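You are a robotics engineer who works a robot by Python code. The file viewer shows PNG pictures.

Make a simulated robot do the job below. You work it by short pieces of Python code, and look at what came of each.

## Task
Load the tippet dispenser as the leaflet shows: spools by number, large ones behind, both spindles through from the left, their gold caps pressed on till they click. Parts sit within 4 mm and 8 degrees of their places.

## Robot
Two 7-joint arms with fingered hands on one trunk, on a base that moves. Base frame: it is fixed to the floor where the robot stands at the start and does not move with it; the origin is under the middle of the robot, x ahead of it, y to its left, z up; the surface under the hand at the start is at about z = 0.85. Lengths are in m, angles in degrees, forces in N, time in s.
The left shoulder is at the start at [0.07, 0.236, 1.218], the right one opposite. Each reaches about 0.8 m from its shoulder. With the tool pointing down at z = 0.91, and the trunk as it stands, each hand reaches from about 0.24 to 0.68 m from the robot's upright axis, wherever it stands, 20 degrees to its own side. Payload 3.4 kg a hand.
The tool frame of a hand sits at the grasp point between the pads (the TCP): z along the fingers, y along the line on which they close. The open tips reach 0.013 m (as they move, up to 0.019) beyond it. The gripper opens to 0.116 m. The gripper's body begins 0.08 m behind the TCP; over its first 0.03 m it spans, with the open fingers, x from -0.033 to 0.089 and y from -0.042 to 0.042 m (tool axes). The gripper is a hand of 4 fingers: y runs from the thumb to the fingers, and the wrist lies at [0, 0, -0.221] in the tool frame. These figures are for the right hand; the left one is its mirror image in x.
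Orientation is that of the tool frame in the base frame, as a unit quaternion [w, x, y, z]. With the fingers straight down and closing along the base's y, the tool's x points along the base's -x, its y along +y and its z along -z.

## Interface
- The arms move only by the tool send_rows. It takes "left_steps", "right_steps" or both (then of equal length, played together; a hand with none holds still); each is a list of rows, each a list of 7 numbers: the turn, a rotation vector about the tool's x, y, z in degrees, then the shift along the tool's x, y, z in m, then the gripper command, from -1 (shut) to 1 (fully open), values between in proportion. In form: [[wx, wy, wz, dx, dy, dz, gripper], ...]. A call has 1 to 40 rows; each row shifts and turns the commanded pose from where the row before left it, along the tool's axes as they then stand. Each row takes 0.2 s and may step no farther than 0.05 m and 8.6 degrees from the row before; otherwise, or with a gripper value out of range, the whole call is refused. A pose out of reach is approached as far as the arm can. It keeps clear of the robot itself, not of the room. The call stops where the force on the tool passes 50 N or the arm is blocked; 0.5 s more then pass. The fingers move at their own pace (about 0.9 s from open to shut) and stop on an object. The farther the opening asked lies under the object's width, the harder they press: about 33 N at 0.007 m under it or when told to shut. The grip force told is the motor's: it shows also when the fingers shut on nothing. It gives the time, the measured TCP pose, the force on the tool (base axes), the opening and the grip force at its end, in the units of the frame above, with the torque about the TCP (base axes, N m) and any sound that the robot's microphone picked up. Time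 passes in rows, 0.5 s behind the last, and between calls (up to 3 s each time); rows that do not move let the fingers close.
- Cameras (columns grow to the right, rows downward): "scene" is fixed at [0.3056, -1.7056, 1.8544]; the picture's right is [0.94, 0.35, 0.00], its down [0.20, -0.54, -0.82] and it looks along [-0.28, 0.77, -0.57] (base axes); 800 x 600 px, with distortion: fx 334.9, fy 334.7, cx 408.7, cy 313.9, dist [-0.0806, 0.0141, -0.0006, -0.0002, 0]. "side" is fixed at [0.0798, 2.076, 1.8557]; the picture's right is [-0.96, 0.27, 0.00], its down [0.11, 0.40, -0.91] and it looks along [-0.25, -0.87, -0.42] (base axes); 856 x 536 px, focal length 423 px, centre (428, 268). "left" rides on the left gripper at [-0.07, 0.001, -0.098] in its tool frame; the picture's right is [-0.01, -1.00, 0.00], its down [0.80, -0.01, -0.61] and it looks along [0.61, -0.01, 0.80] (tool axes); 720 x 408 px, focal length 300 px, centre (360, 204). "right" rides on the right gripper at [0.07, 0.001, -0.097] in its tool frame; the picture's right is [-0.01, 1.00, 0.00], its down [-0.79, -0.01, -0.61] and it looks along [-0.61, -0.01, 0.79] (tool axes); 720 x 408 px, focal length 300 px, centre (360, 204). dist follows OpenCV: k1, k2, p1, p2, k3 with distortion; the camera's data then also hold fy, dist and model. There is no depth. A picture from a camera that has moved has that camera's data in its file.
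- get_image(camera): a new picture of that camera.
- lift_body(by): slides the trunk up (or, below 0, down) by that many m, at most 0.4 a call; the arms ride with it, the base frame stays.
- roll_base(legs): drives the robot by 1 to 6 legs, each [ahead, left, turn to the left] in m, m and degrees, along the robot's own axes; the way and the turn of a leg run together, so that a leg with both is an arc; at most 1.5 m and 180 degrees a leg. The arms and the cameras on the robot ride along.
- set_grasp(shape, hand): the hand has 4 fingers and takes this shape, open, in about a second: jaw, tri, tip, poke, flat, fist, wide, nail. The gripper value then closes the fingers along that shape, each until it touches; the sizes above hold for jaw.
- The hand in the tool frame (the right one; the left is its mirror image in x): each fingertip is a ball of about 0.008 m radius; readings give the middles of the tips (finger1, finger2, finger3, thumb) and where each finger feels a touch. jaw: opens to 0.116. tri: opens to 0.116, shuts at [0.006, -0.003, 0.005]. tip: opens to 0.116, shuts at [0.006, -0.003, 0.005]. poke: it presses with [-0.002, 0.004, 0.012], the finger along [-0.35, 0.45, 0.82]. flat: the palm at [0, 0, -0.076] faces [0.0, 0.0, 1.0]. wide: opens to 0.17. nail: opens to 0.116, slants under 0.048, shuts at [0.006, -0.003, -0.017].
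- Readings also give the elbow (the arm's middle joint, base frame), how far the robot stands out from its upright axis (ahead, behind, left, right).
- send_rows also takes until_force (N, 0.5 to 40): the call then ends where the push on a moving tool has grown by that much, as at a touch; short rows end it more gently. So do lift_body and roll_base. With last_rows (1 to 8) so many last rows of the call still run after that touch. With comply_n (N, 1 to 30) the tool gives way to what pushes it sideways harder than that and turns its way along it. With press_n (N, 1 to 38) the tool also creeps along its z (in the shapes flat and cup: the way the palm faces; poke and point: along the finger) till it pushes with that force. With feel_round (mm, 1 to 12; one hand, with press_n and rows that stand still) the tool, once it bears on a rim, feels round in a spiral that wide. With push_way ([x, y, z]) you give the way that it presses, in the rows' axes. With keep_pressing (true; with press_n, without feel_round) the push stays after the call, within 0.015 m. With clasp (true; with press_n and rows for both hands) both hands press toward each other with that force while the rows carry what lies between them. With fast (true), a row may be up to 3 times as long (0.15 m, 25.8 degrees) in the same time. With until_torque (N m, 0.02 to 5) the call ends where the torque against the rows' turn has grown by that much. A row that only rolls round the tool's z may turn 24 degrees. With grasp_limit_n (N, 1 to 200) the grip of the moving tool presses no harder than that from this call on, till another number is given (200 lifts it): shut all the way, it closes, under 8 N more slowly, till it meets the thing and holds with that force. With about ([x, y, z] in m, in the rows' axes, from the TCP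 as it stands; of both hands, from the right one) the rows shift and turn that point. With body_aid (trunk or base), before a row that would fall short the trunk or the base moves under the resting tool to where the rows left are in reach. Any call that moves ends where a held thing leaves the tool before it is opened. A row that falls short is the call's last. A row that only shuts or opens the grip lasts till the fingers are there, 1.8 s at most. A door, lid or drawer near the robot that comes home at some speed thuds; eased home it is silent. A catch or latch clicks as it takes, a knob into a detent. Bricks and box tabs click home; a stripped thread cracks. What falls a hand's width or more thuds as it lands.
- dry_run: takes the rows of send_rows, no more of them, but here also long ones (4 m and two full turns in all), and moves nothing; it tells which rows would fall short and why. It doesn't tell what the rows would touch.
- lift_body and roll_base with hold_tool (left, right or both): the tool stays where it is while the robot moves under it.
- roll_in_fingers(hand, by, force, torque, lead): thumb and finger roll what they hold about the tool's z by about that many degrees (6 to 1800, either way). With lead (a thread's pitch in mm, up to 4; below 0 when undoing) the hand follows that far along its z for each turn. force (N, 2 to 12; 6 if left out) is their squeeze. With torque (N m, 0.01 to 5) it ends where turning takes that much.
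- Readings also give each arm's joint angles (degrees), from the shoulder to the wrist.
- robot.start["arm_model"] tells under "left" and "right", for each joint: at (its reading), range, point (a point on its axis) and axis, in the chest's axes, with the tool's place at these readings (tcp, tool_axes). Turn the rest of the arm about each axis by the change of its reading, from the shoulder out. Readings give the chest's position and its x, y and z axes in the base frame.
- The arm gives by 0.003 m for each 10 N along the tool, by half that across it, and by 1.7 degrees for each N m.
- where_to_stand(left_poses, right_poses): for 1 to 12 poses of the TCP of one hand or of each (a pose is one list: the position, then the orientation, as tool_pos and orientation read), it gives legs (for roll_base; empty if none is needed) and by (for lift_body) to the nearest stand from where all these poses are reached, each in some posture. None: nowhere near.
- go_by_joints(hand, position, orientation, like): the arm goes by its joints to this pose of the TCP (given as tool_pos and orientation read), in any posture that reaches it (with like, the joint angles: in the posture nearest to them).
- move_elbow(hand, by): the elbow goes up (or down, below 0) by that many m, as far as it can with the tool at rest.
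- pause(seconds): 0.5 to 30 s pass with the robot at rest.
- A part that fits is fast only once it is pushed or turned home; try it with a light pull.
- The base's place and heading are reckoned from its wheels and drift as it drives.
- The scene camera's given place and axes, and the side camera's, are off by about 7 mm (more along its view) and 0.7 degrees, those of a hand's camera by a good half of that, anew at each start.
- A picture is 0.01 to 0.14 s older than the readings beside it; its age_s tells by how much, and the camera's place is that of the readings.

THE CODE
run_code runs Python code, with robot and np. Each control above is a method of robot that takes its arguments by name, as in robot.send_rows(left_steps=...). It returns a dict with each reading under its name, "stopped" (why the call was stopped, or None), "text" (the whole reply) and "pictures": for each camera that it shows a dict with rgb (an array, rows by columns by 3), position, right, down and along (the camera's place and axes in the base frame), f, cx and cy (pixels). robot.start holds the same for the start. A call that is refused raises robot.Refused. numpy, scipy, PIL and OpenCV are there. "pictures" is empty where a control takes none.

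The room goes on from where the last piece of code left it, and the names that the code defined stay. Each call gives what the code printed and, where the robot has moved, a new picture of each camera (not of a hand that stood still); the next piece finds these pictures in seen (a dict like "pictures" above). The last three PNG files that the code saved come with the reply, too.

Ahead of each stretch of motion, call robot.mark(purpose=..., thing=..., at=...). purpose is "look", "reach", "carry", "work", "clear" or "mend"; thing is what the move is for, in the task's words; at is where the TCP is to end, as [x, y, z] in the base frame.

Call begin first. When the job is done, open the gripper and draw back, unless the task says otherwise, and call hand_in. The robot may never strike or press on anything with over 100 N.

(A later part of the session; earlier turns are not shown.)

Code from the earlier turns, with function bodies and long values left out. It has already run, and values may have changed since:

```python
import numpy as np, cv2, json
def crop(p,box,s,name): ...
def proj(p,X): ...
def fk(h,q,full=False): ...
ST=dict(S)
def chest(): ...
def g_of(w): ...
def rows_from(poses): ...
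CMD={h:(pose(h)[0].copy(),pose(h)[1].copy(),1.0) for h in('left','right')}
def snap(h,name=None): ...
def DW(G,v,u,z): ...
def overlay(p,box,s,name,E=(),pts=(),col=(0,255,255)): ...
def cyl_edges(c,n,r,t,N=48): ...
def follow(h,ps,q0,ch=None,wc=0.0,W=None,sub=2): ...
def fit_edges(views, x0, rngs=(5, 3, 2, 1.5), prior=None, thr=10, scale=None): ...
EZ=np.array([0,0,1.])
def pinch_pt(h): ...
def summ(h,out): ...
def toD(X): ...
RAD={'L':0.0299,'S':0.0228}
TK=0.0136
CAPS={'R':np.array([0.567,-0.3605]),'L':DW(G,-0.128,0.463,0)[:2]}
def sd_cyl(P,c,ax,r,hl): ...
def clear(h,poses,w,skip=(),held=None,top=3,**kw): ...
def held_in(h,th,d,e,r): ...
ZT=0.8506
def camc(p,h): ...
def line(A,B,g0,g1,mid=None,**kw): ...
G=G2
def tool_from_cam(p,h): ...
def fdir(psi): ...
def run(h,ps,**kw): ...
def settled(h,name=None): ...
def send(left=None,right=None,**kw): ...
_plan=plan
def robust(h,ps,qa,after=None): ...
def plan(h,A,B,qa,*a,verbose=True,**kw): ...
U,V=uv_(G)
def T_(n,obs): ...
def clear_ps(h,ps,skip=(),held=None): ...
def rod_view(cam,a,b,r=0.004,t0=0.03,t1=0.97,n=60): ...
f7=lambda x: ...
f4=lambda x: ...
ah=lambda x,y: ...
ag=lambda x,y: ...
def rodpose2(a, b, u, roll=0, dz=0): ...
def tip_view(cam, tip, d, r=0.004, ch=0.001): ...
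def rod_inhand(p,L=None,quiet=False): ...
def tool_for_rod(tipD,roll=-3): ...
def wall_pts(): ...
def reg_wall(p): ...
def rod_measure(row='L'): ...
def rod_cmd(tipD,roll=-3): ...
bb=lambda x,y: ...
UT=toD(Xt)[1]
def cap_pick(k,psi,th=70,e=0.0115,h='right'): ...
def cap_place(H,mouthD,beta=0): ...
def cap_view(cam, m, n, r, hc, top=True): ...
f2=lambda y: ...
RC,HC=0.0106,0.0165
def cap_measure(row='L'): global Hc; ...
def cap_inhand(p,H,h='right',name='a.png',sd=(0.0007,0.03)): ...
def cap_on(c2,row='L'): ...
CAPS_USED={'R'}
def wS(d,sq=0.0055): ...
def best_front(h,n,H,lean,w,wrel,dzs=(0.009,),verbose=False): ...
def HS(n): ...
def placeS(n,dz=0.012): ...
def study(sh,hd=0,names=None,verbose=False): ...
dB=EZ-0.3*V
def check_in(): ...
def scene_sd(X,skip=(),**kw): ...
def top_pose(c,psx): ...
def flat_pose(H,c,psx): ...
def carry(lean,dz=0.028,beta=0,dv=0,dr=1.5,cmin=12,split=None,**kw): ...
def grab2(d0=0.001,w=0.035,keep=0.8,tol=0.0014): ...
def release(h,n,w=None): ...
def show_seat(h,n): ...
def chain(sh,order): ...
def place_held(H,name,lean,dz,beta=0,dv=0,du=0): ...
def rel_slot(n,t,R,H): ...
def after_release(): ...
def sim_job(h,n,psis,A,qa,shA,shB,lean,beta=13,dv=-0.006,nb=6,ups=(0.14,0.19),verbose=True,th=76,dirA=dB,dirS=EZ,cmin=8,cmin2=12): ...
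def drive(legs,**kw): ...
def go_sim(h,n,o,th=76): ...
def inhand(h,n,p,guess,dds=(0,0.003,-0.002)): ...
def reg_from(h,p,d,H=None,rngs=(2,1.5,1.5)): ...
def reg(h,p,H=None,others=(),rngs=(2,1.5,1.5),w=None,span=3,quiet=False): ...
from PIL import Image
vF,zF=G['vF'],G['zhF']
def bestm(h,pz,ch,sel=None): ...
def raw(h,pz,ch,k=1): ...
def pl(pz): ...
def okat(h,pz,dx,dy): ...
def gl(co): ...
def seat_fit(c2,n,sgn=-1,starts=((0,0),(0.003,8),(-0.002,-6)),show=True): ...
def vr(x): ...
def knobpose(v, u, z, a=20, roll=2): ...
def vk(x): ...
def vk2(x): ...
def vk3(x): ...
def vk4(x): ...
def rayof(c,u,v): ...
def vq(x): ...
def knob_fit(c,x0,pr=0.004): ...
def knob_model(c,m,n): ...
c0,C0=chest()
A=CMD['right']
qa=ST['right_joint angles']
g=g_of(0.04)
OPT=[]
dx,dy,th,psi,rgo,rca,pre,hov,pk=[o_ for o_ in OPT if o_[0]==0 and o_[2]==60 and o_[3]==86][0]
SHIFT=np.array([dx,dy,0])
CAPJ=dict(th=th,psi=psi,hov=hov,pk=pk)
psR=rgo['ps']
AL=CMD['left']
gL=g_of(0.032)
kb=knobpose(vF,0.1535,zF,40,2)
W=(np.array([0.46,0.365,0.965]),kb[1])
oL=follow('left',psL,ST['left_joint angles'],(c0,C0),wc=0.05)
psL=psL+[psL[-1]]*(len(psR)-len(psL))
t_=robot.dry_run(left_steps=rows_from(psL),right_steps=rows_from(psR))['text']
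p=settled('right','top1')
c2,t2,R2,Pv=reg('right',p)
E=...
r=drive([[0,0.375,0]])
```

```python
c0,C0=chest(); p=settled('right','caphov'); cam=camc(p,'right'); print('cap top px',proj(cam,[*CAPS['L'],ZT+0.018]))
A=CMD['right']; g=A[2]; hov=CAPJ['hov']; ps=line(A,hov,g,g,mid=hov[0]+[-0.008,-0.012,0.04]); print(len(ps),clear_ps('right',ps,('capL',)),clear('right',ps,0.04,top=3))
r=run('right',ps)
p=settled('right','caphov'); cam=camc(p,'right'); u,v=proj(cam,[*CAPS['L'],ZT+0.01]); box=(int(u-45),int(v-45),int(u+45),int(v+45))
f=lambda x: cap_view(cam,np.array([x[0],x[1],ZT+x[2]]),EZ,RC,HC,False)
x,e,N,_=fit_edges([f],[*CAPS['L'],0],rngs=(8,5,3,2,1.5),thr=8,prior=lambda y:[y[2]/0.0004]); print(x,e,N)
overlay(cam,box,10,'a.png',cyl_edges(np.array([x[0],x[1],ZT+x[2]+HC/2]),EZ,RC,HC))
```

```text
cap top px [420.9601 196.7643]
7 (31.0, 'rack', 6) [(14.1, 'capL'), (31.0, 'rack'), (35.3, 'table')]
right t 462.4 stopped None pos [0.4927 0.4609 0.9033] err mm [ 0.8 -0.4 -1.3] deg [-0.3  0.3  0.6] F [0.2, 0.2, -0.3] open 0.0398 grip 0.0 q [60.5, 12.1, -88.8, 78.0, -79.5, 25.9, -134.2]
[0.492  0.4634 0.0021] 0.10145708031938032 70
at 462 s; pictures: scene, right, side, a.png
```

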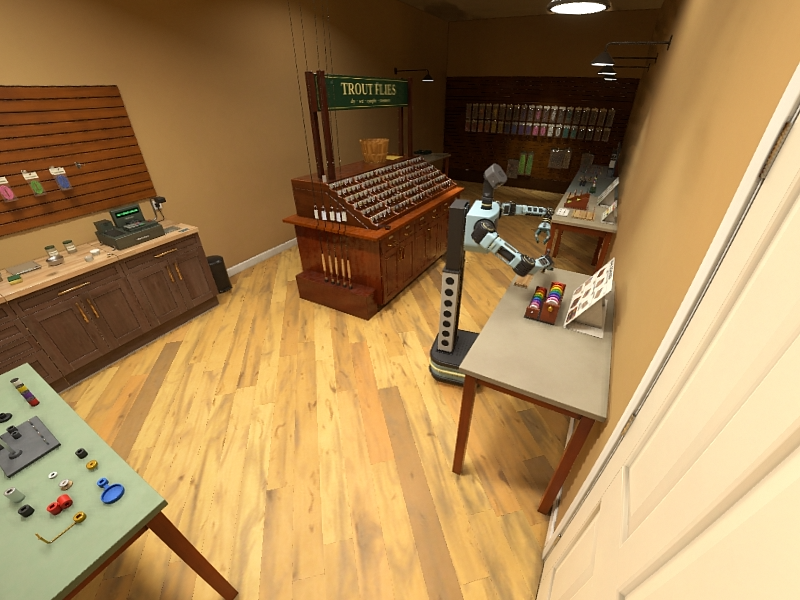

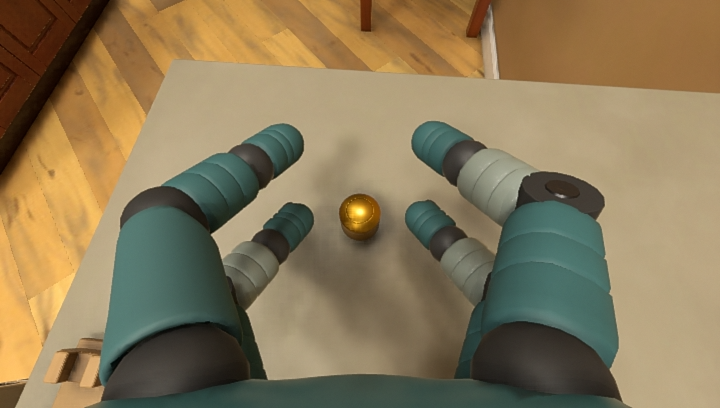

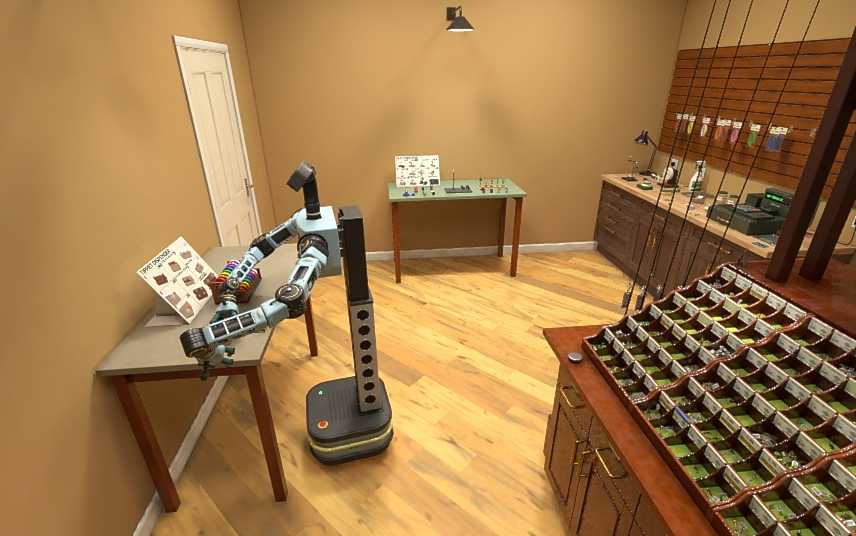

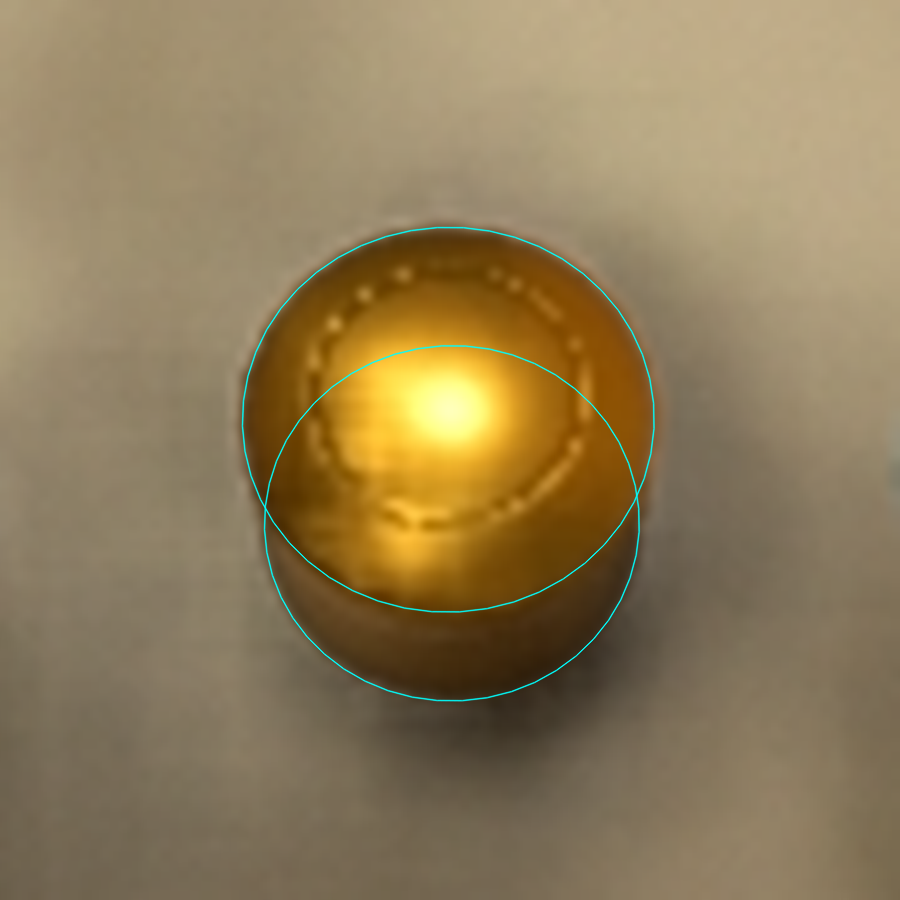

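```python
x,e,N,_=fit_edges([f],[x[0],x[1],0.0005],rngs=(3,2,1.5),thr=8,prior=lambda y:[(y[2]-0.0006)/0.00003]); print(x,e,N)
CAPS['L']=np.array(x[:2]); t,R=tool_from_cam(p,'right'); err=t-CMD['right'][0]; print(np.round(err*1e3,1))
pk=cap_pick('L',CAPJ['psi'],CAPJ['th'],0.0113); pk=(pk[0]-0.6*err+[0,0,0.0004],pk[1]); g=CMD['right'][2]
ps=line(CMD['right'],pk,g,g_of(0.034),mid=pk[0]+[0,0,0.012])
robot.mark(purpose='reach',thing='gold cap',at=pk[0].tolist()); r=run('right',ps)
p=settled('right','capnear'); Hc=cap_inhand(p,held_in('right',CAPJ['th'],0,0.011,RC)); t,R=tool_from_cam(p,'right'); print('pinch height',(t+R@pinch_pt('right'))[2]-ZT)
```

```text
[0.492  0.4634 0.0021] 0.10075678171199465 70
[-0.6 -1.4 -0.3]
right t 463.4 stopped None pos [0.4922 0.4691 0.8802] err mm [-0.5 -0.3 -1.2] deg [-0.3  0.3  0.6] F [-0.5, 0.4, -0.9] open 0.0347 grip 0.1 q [57.2, 9.1, -87.9, 72.9, -78.2, 25.8, -139.4]
cap in hand: th 59.4 side 0.1 d 0.8 e 10.0 y 1.6 fit 0.08/34
pinch height 0.01088920052030884
at 463 s; pictures: scene, right, side, a.png
```

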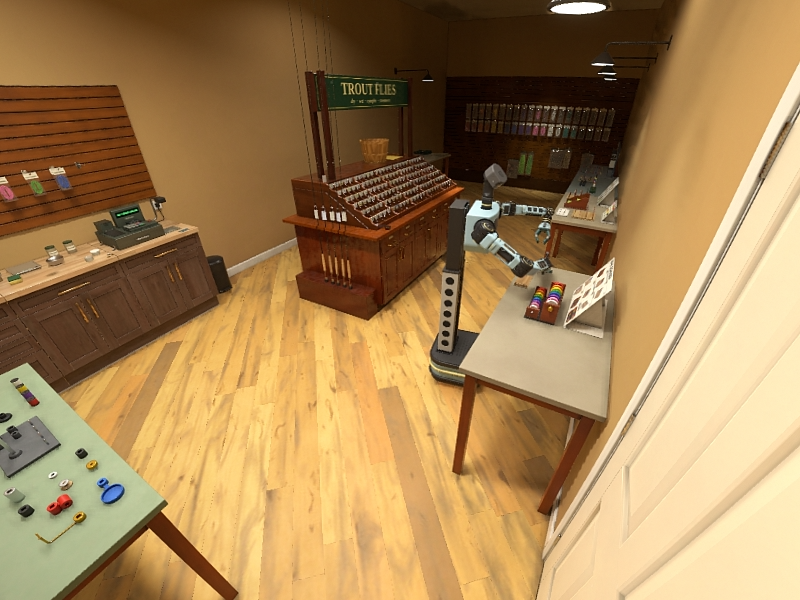

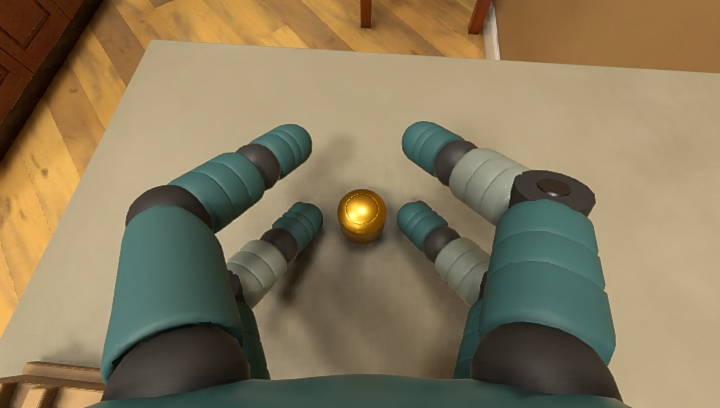

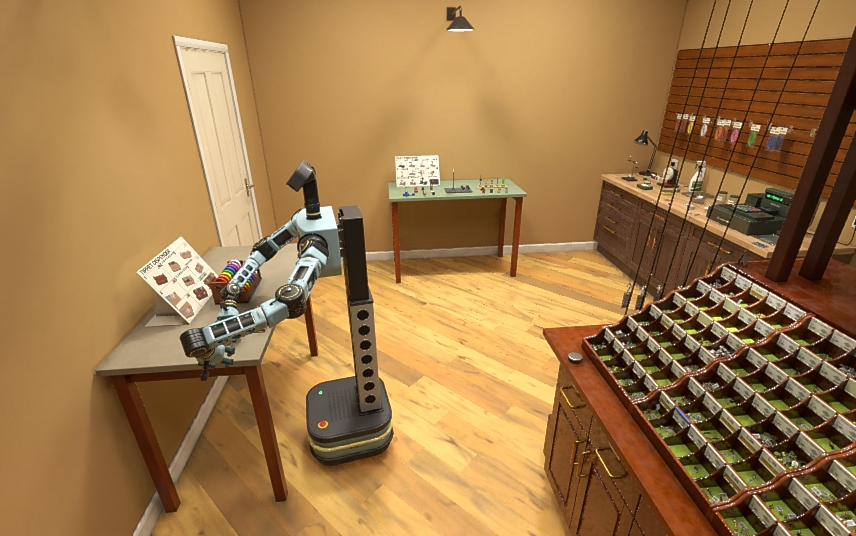

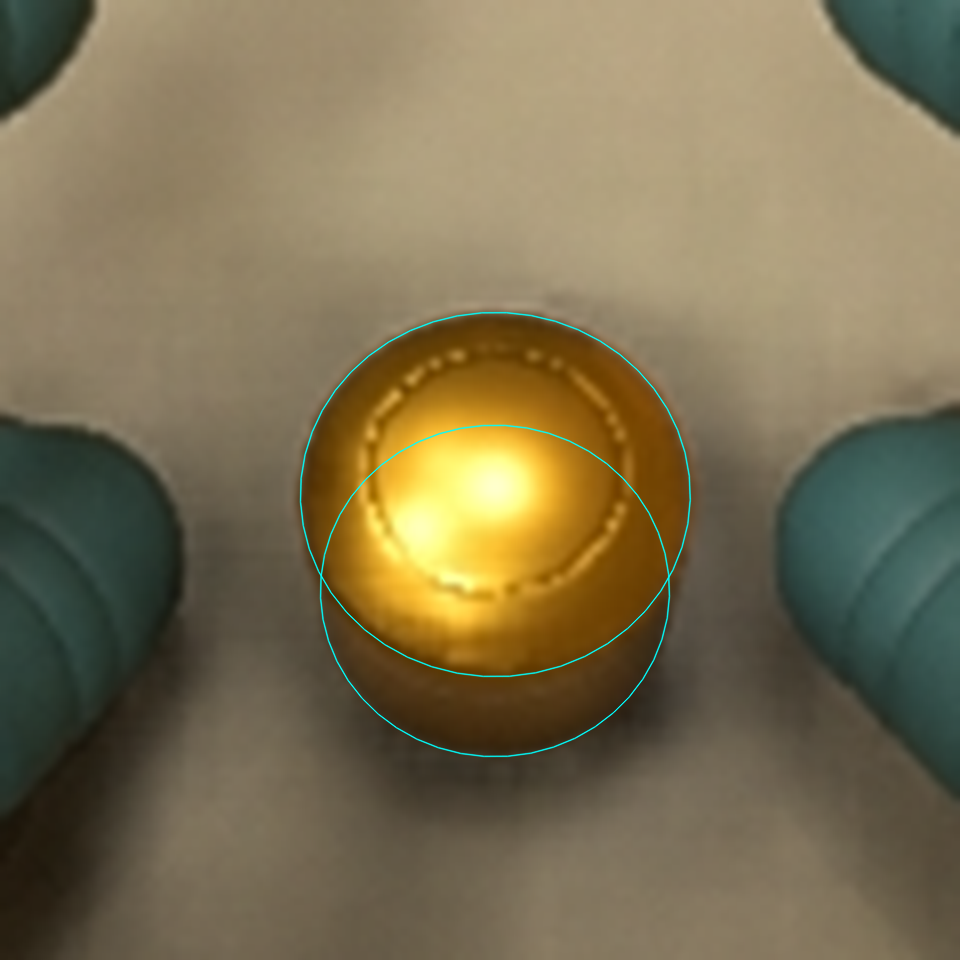

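```python
A=CMD['right']; P1=A[0]+A[1]@np.array([0,0.0009,0])+fdir(CAPJ['psi'])*0.0007+EZ*0.0005
r=send(right=[A,(P1,A[1],g_of(0.028)),(P1,A[1],g_of(0.012))]); print(ST['right_fingertips'])
p=settled('right','capg'); Hc=cap_inhand(p,held_in('right',59.5,0,0.0108,RC)); t,R=tool_from_cam(p,'right'); print('pinch height',(t+R@pinch_pt('right'))[2]-ZT)
```

```text
right t 464.9 stopped None pos [0.4937 0.4697 0.8816] err mm [ 0.  -0.4 -0.3] deg [-0.3  0.2  0.6] F [-0.6, 0.1, 0.0] open 0.0158 grip 20.6 q [57.2, 8.8, -87.7, 72.5, -78.1, 26.0, -139.5]
   > right_touch: [-, [-0.0176, 0.0116, 0.0053], [-0.0188, -0.0107, 0.0053], -]
[[0.0183, 0.0029, -0.0007], [-0.0188, 0.0154, 0.0046], [-0.019, -0.0154, 0.004], [0.0179, -0.0079, 0.0006]]
cap in hand: th 59.5 side 0.9 d 1.5 e 11.3 y 0.6 fit 0.07/28
pinch height 0.010905580088471756
at 465 s; pictures: scene, right, side, a.png
```

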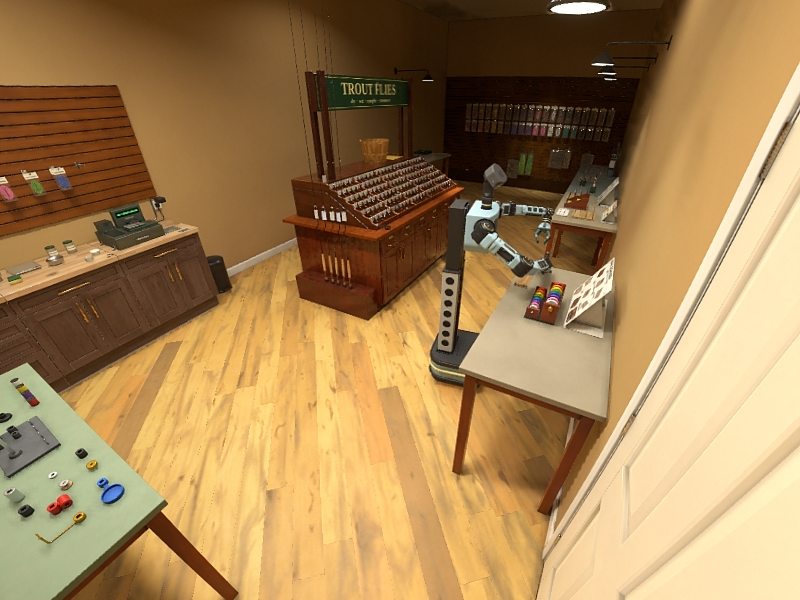

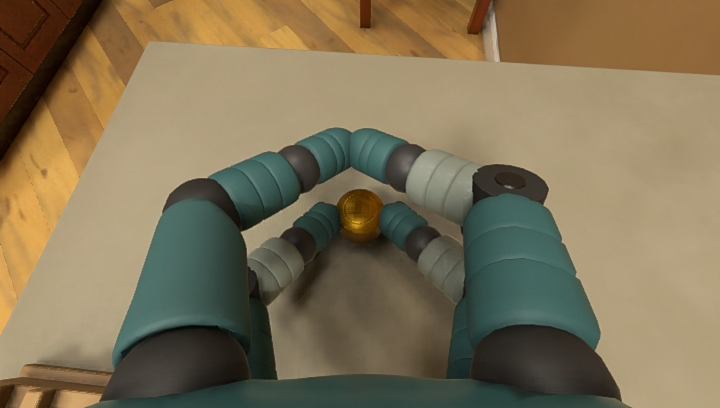

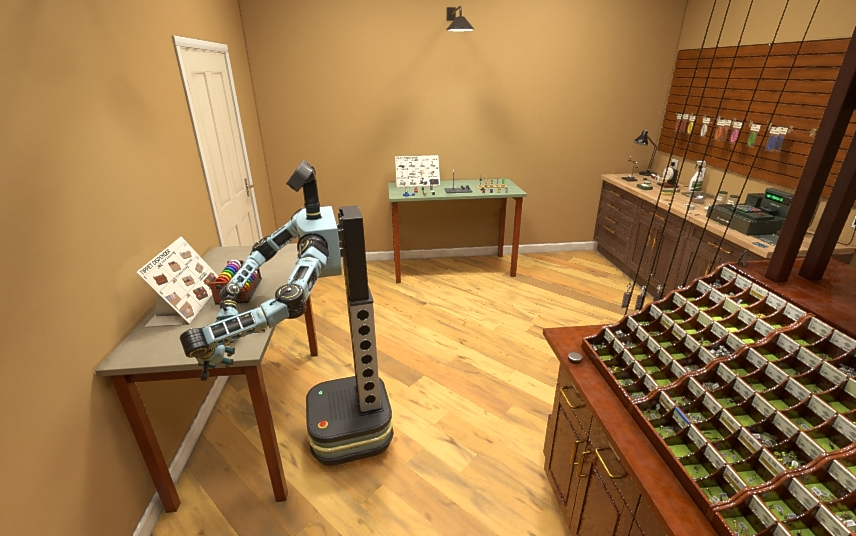

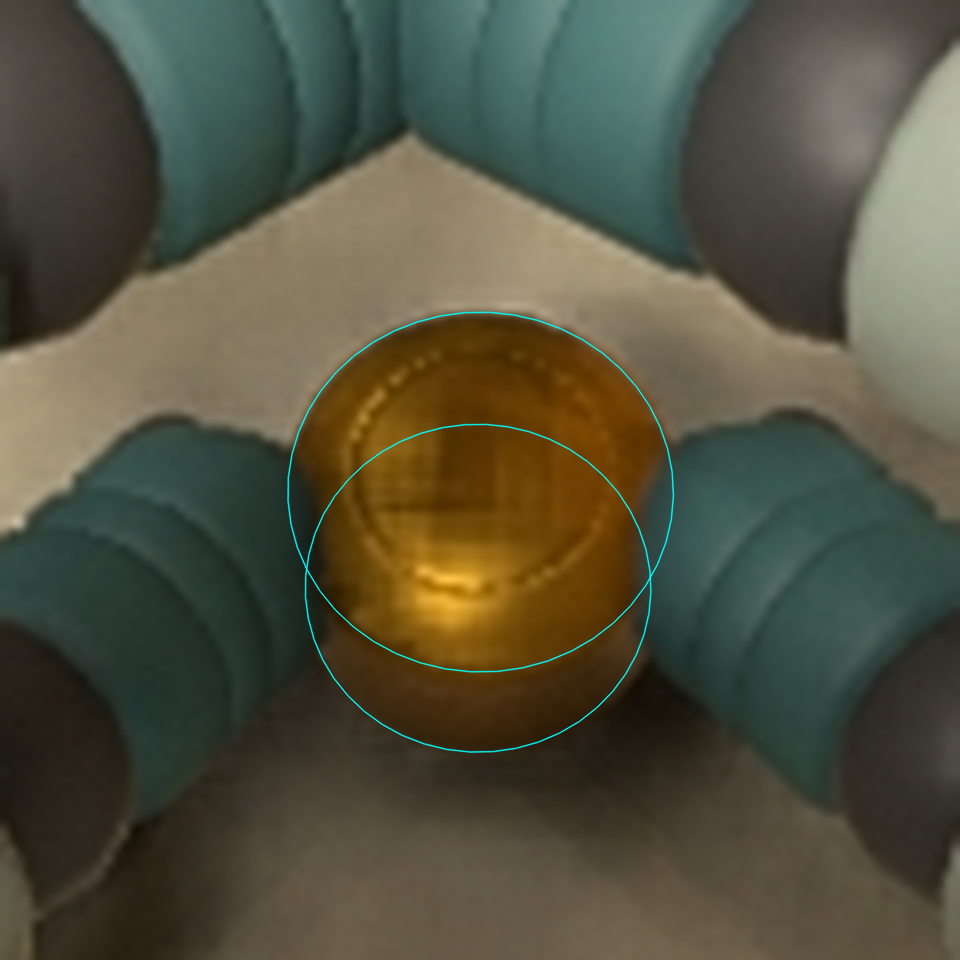

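```python
CAPS_USED.add('L'); A=CMD['right']; q=ST['right_joint angles']; Bc=cap_place(Hc,(vF,UT-0.010,zF)); Bc2=cap_place(Hc,(vF,-G['Lo'],zF))
_sd4=scene_sd
def scene_sd(X,skip=(),**kw):
    o=_sd4(X,skip,**kw); P=toD(X)
    if 'knobF' not in skip: o['knobF']=sd_cyl(P,np.array([vF,G['Lo']+0.007,zF]),1,0.0099,0.007)
    if 'tipF' not in skip: o['tipF']=sd_cyl(P,np.array([vF,-G['Lo']-0.0064,zF]),1,0.004,0.0064)
    return o
rr=plan('right',A,Bc,q,A[2],A[2],0.016,after=Bc2,nb=5,cmin=6,ups=((0.16,0.14),(0.18,0.18),(0.2,0.2)),dirA=EZ-0.2*V,dirB=-U*0.7+EZ*0.75-0.2*V); psR=rr[0]['ps']
print(np.round([toD(x[0]+x[1]@Hc[0]) for x in psR[::2]+psR[-3:]],3)); print([clear('right',[p_],0.016,top=1)[0] for p_ in psR[2::2]])
AL=CMD['left']; kb=knobpose(vF,0.166,zF,40,2); gc=g_of(0.001)
psL=line(AL,kb,AL[2],gc,mid=kb[0]+U*0.22+EZ*0.03); print(len(psL),len(psR),clear('left',psL,0.032))
oL=follow('left',psL,ST['left_joint angles'],(c0,C0),wc=0.05); print(summ('left',oL),np.round(oL[-1][0]))
psL=[AL]*(len(psR)-len(psL))+psL
oR=follow('right',psR,q,(c0,C0),wc=0.05); oL=follow('left',psL,ST['left_joint angles'],(c0,C0),wc=0.05)
def armpts(h,q_,pz):
    _,_,pts,_=fk(h,q_,True); a=C0@pts[3]+c0; b=C0@pts[5]+c0; return np.array([a+(b-a)*s for s in np.linspace(0,1,6)]+[b+(pz[0]-b)*s for s in np.linspace(0,1,6)])
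print('arm gap',np.round([np.linalg.norm(armpts('left',a[0],pa)[:,None]-armpts('right',b[0],pb)[None],axis=-1).min() for a,b,pa,pb in zip(oL,oR,psL,psR)],2))
print(robot.dry_run(left_steps=rows_from(psL),right_steps=rows_from(psR))['text'][:300])
```

```text
n 27 m 21 j4 rob (np.float64(0.0), 21, 12, 12) (12.7, 'table') (16.9, 'endF') up (0.16, 0.14) [ 56  90 -80  84 -54  68 -11]
   n 27 m 20 j4 rob (np.float64(0.0), 20, 12, 13) (12.7, 'table') (18.4, 'endF') up (0.16, 0.14) [ 57  90 -81  84 -54  68 -11]
[[-0.126  0.472  0.852]
 [-0.133  0.457  0.887]
 [-0.144  0.404  0.921]
 [-0.152  0.346  0.942]
 [-0.157  0.286  0.957]
 [-0.158  0.225  0.969]
 [-0.157  0.164  0.978]
 [-0.153  0.104  0.983]
 [-0.147  0.046  0.985]
 [-0.137 -0.011  0.982]
 [-0.126 -0.065  0.975]
 [-0.112 -0.115  0.961]
 [-0.095 -0.155  0.937]
 [-0.083 -0.159  0.906]
 [-0.087 -0.163  0.918]
 [-0.083 -0.159  0.906]
 [-0.082 -0.155  0.901]]
[(41.1, 'rack'), (59.9, 'rack'), (81.1, 'endR'), (79.3, 'endF'), (42.4, 'endF'), (42.9, 'pS0'), (44.2, 'pS3'), (39.0, 'pS3'), (30.7, 'endR'), (24.8, 'pS7'), (23.5, 'endF'), (31.3, 'endF'), (20.4, 'tipF')]
18 28 [(16.5, 'knobF'), (16.7, 'table'), (26.1, 'endF')]
{'err': np.float64(3.110617153684512e-10), 'm': np.float64(12.058363031127968), 'j': 6, 'dq': np.float64(7.276287346860002), 'elb': np.float64(1.0688964699346897)} [ 54.  18. -71.  83. -97.  61.  41.]
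arm gap [0.29 0.28 0.29 0.31 0.34 0.36 0.39 0.42 0.46 0.49 0.52 0.53 0.54 0.53 0.52 0.51 0.5  0.5  0.49 0.48 0.46 0.45 0.44 0.42 0.4  0.39 0.38 0.37]
every row is in reach
left fingertips at the last pose, as now bent (base frame): [[0.469, 0.191, 0.876], [0.463, 0.162, 0.9], [0.511, 0.154, 0.902], [0.516, 0.183, 0.878]]
right fingertips at the last pose, as now bent (base frame): [[0.428, -0.205, 0.891], [0.42, -0.168, 0.906], [0.45, -0.172, 0.9
at 465 s; pictures: scene, side
```

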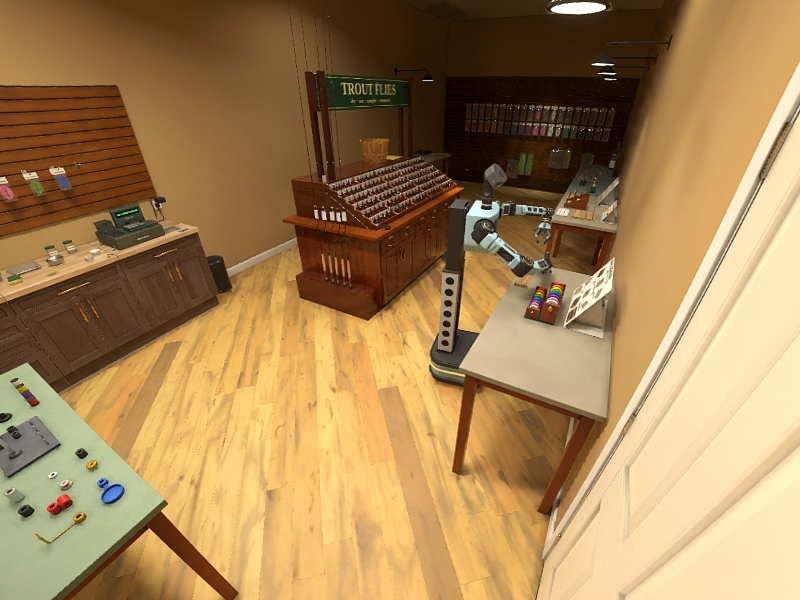

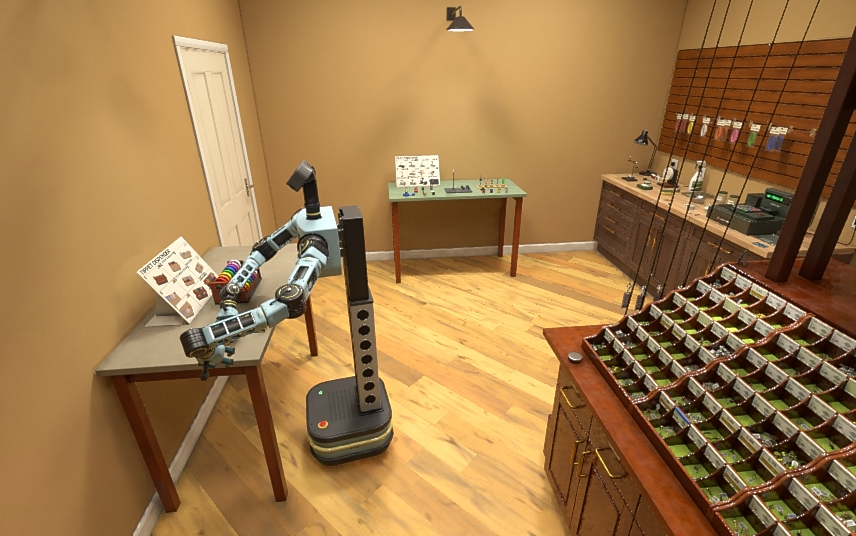

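```python
robot.mark(purpose='carry',thing='gold cap',at=Bc2[0].tolist()); r=send(left=psL,right=psR); cap_measure('S')
p=settled('left','bk'); cw,tw,Rw,Pw=reg_wall(p); print('left pair at',np.round((toD(tw+Rw@[0.019,0,0.005])-[vF,0,zF])*1e3,1),ST['left_fingertips'])
overlay(cw,(260,100,460,350),4,'b.png',cyl_edges(DW(G,vF,G['Lo']+0.0057,zF),U,0.0099,0.0113),np.vstack([Pw,wall_pts()[0]]))
```

```text
left t 471.6 stopped None pos [0.4907 0.1761 0.893 ] err mm [0.5 0.9 0.9] deg [-0.1 -0.4  0.1] F [1.0, 0.6, 0.0] open 0.0 grip 33.1 q [52.3, 18.6, -68.5, 85.0, -99.1, 62.5, 41.7]
right t 471.6 stopped None pos [ 0.4325 -0.1862  0.9001] err mm [3.4 2.2 3.5] deg [-0.4  0.1  0.2] F [-0.6, 0.6, -0.8] open 0.0113 grip 0.0 q [58.4, 90.8, -80.9, 86.3, -55.5, 68.1, -8.7]
cap in hand: th 59.4 side 1.1 d 3.5 e 8.0 y 0.3 fit 0.10/6
reg shift(v,u,z) mm [2.4 0.5 0.5] turn [ 0.28 -0.    0.37] fit 0.13/68 of 74
mouth vs hole (v,u,z) mm [  4.3 -24.4   1.1] yaw,pitch [-0.4 -0.2] true-aim [4.2 1.6 3.2]
reg shift [ 0.   0.  -0.1] [ 0. -0. -0.] 0.27/6
left pair at [  0.1 166.5   0.6] [[-0.0189, 0.0046, 0.0044], [0.0189, 0.0037, 0.004], [0.0192, -0.0046, 0.0036], [-0.0188, -0.0036, 0.0025]]
at 472 s; pictures: scene, right, left, side, a.png, b.png
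```

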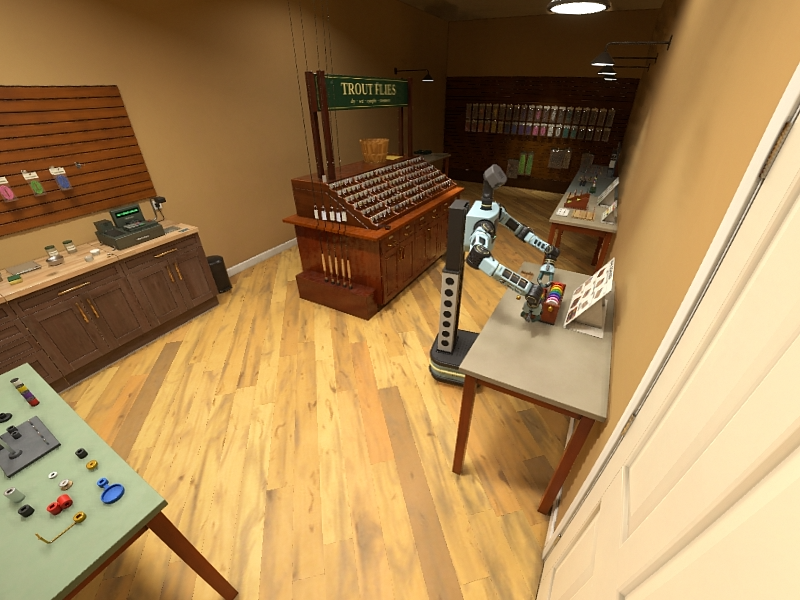

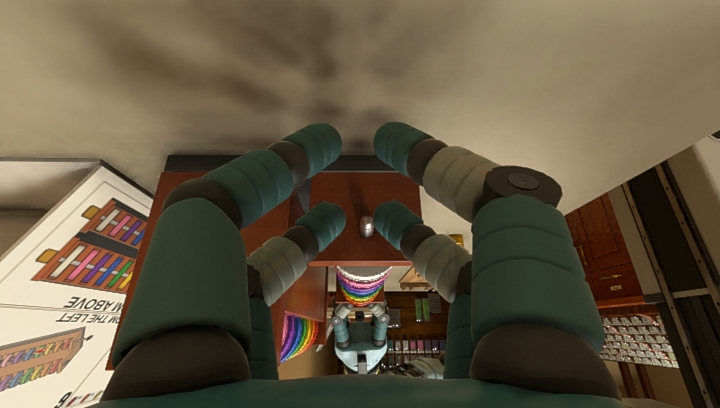

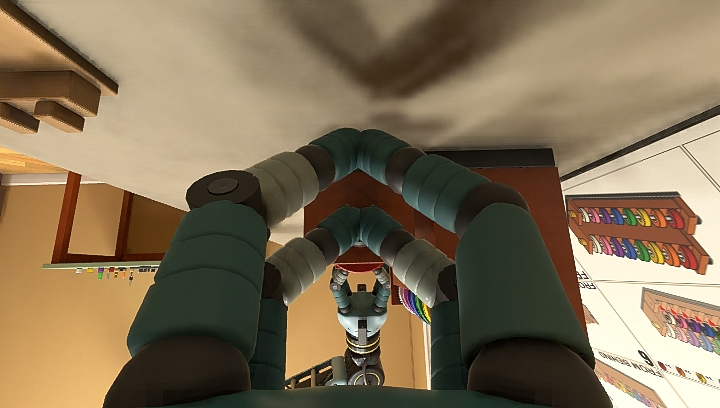

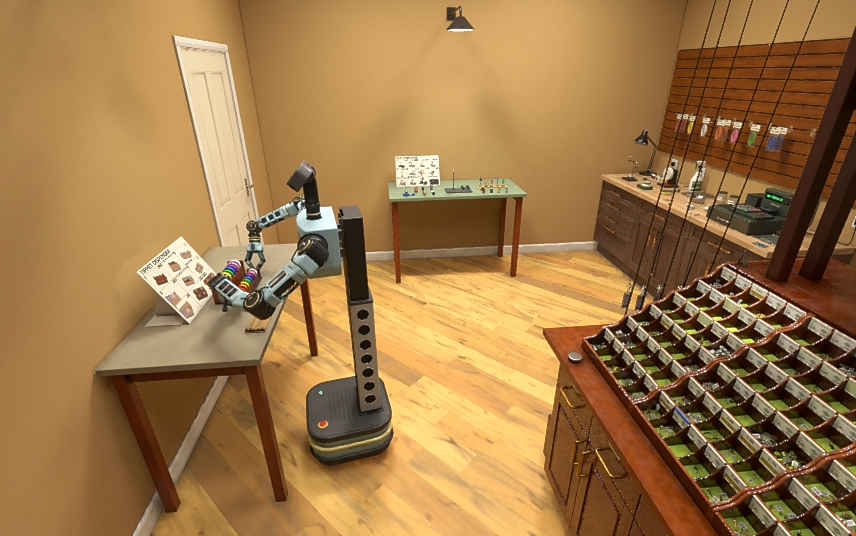

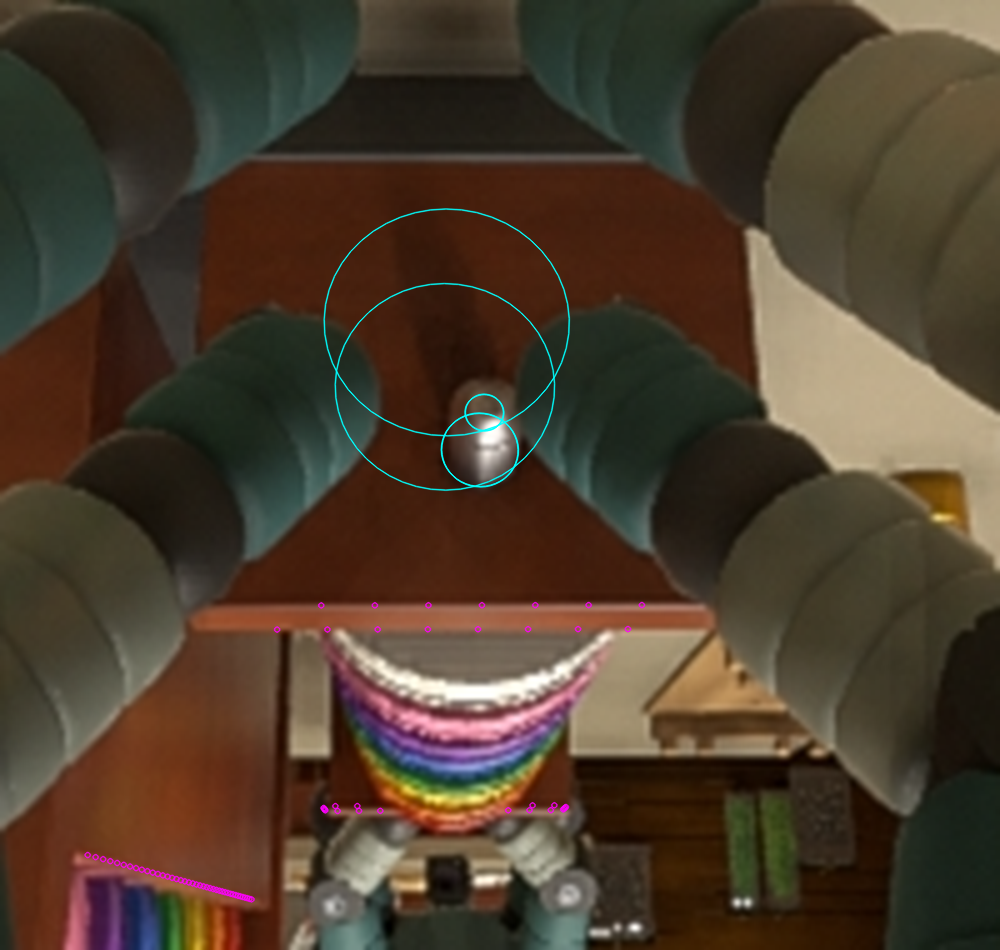

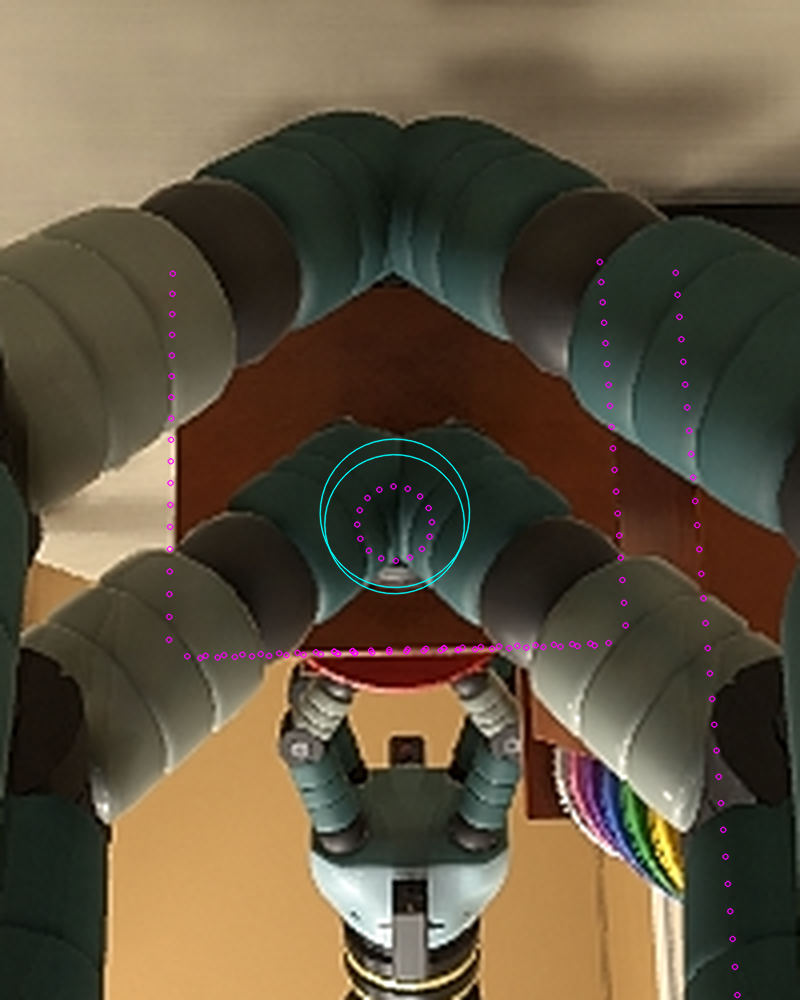

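```python
print(r['text'][:1500])
ps_=robot.get_image(camera='side')['pictures']['side']; pc_=robot.get_image(camera='scene')['pictures']['scene']; pr=snap('right')
Image.fromarray(ps_['rgb'][240:390,130:330]).resize((1200,900),Image.LANCZOS).save('a.png')
Image.fromarray(pc_['rgb'][230:350,480:620]).resize((1120,960),Image.LANCZOS).save('b.png')
crop(pr,(380,200,500,300),9,'c.png'); cam=camc(pr,'right'); print(proj(cam,[*CAPS['L'],ZT]),proj(cam,[*CAPS['L'],ZT+0.02]))
```

```text
clock: 471.6
left_tool_pos: [0.4907, 0.1761, 0.893]
left_orientation: [-0.249, -0.601, 0.722, -0.236]
left_force: [1.0, 0.6, 0.0]
left_torque: [0.01, -0.02, -0.04]
left_opening: 0.0
left_grip_force: 33.1
left_shape: jaw
left_fingertips: [[-0.0189, 0.0046, 0.0044], [0.0189, 0.0037, 0.004], [0.0192, -0.0046, 0.0036], [-0.0188, -0.0036, 0.0025]]
left_joint angles: [52.3, 18.6, -68.5, 85.0, -99.1, 62.5, 41.7]
left_elbow: [0.325, 0.5653, 1.0643]
right_tool_pos: [0.4325, -0.1862, 0.9001]
right_orientation: [0.199, -0.631, 0.731, 0.166]
right_force: [-0.6, 0.6, -0.8]
right_torque: [0.02, -0.01, 0.01]
right_opening: 0.0113
right_grip_force: 0.0
right_shape: tip
right_fingertips: [[0.0195, 0.0137, 0.0052], [-0.0186, 0.0137, 0.0054], [-0.0193, -0.014, 0.0045], [0.0187, -0.0136, 0.0049]]
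right_joint angles: [58.4, 90.8, -80.9, 86.3, -55.5, 68.1, -8.7]
right_elbow: [0.1342, -0.2443, 1.2093]
left joints allow a turn about the tool's z of: [210.0, -130.0]
right joints allow a turn about the tool's z of: [180.0, -160.0]
trunk travel left (down, up): [-0.726, 0.214]
robot x, y, heading: [0.0428, 0.2651, 0.2]
stands out: [0.522, 0.263, 0.368, 0.62]
chest position: [0.0401, 0.2632, 1.218]
chest axes: [[1.0, 0.0056, -0.0023], [-0.0056, 1.0, 0.0015], [0.0023, -0.0015, 1.0]]
[376.1676 286.0992] [376.3747 294.5105]
at 472 s; pictures: a.png, b.png, c.png
```

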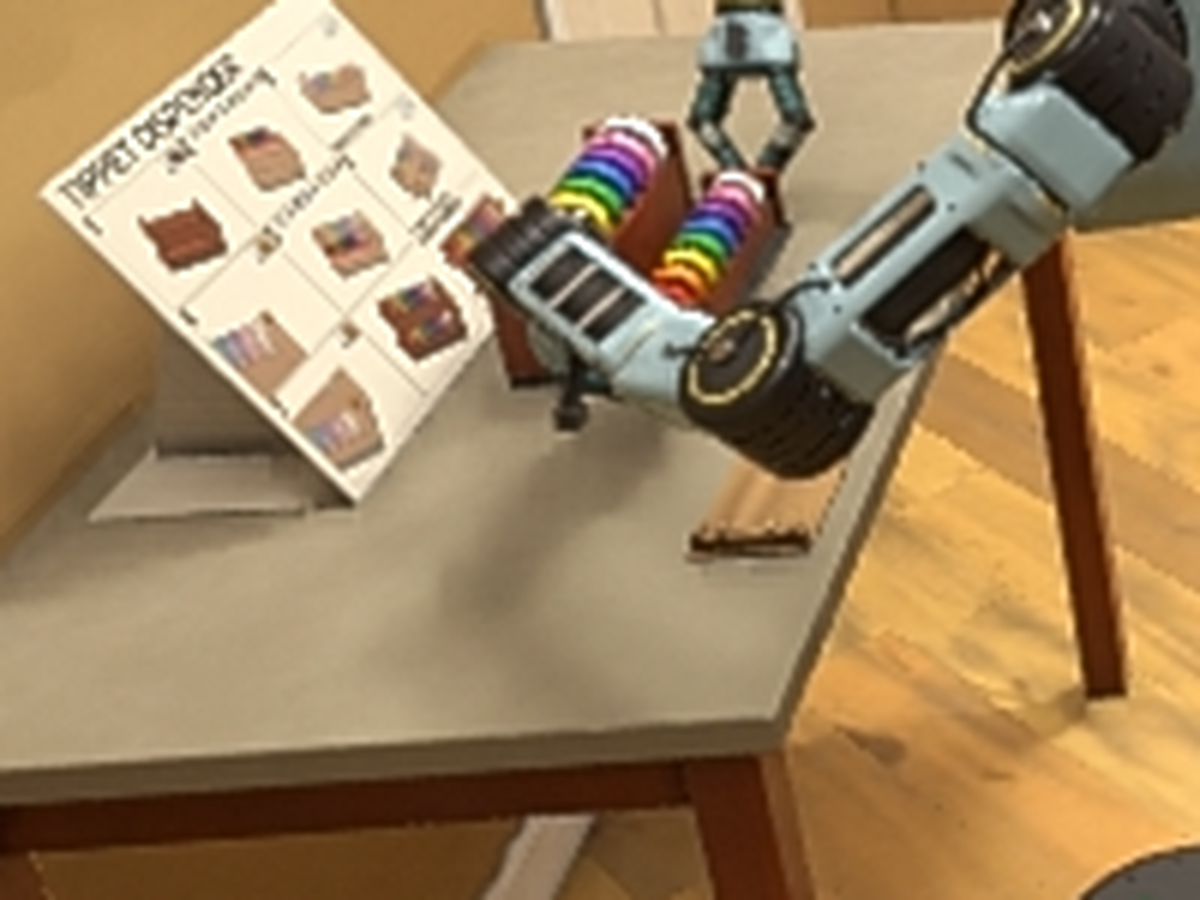

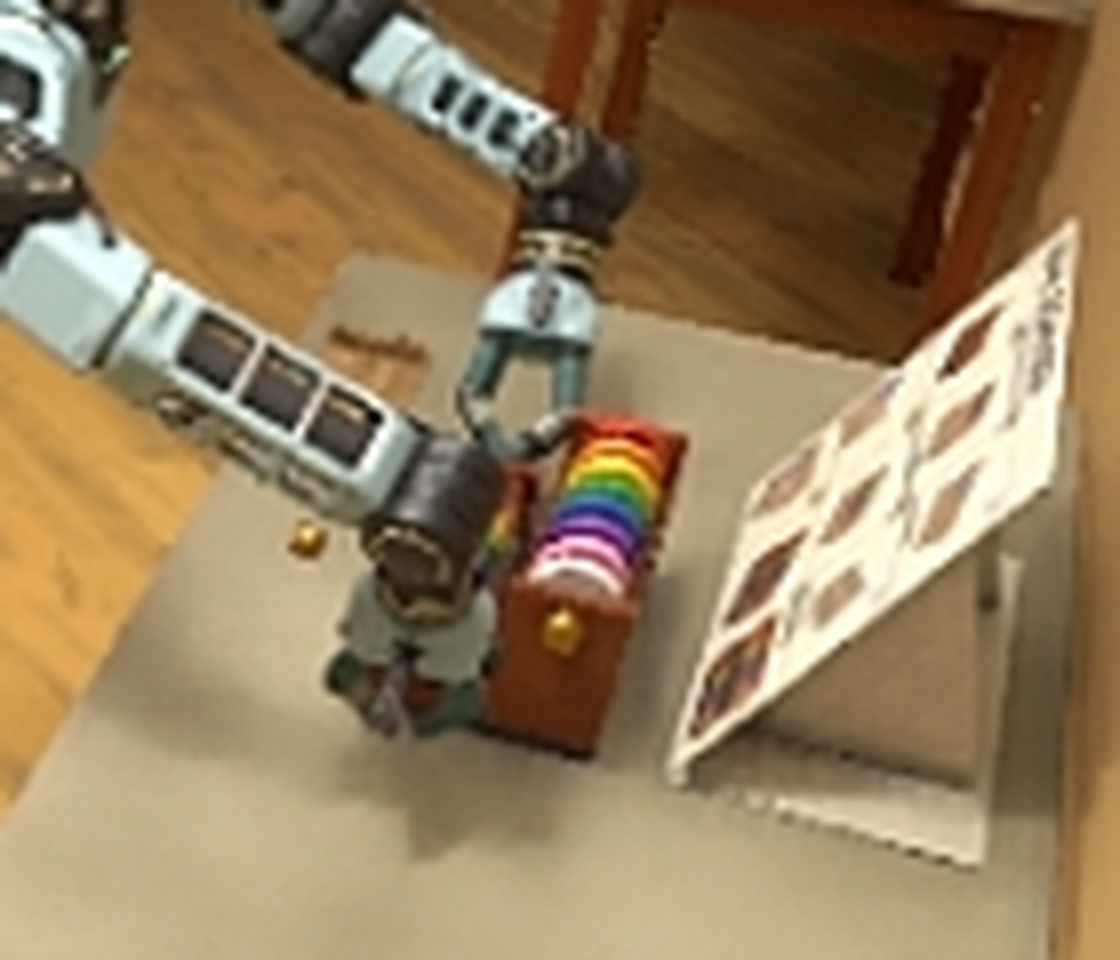

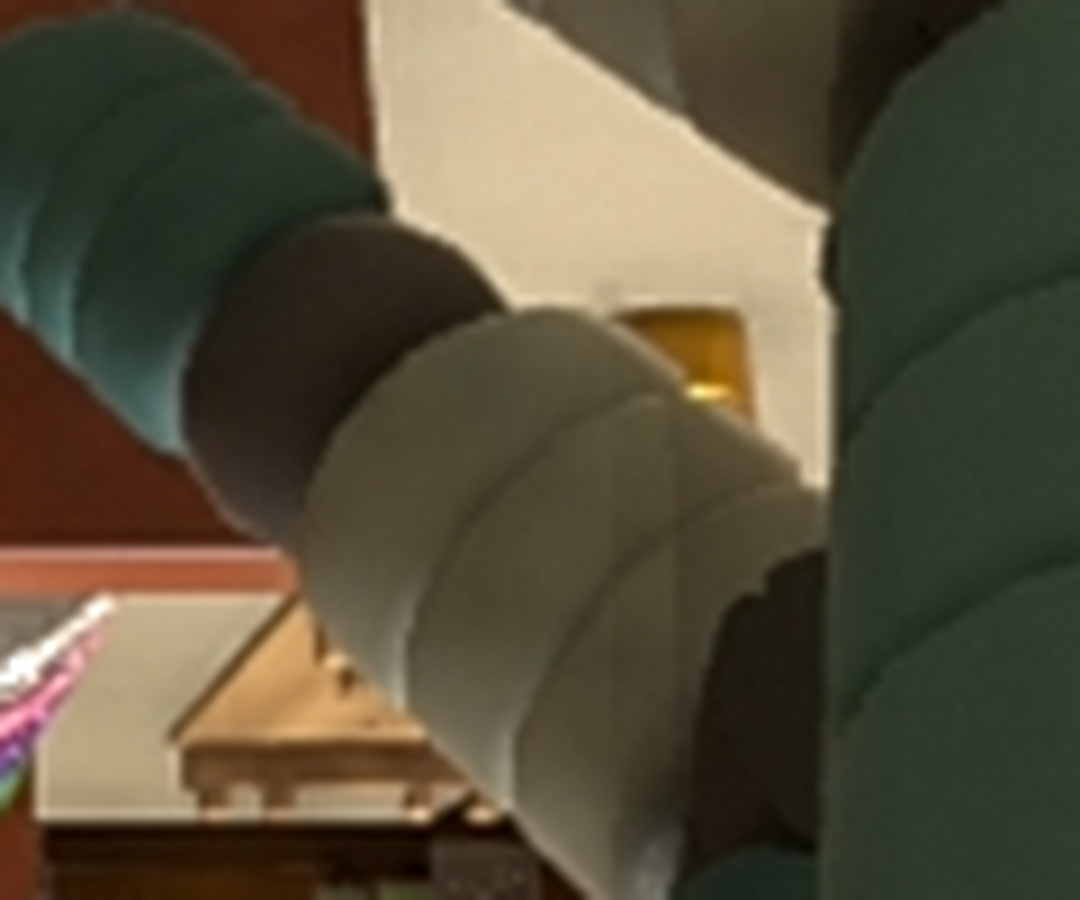

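```python
def on_plane(c,u,v,z):
    from scipy.optimize import least_squares
    return np.r_[least_squares(lambda y:np.array(proj(c,np.array([y[0],y[1],z]))).ravel()-[u,v],[0.36,0.1],x_scale=0.01).x,z]
c2,t2,R2,Pv=reg('right',pr,w=0.011)
X=on_plane(c2,456.0,234.0,ZT); print('right cam near edge',X,toD(X))
try:
    cs=camc(pc_,'scene')
except Exception as e_: cs=pc_; print(e_)
X=on_plane(cs,518.0,297.0,ZT+0.01); print('scene',X,toD(X)); print('rear cap px',proj(cs,DW(G,0,-0.143,G['zhR'])),'seen',(480+562/8-0.5,230+628/8-0.5))
im=Image.fromarray(pc_['rgb'][287:308,508:529]).resize((840,840),Image.BICUBIC); im.save('a.png'); crop(pr,(440,225,475,255),28,'b.png')
```

```text
reg shift(v,u,z) mm [2.5 0.6 0.5] turn [ 0.28 -0.01  0.38] fit 0.13/70 of 76
right cam near edge [0.3559 0.0522 0.8506] [-0.1932  0.04    0.8506]
'scene'
scene [ 0.3347 -0.0002  0.8606] [-0.2052 -0.0152  0.8606]
rear cap px [555.0542 304.4238] seen (549.75, 308.0)
at 472 s; pictures: a.png, b.png
```

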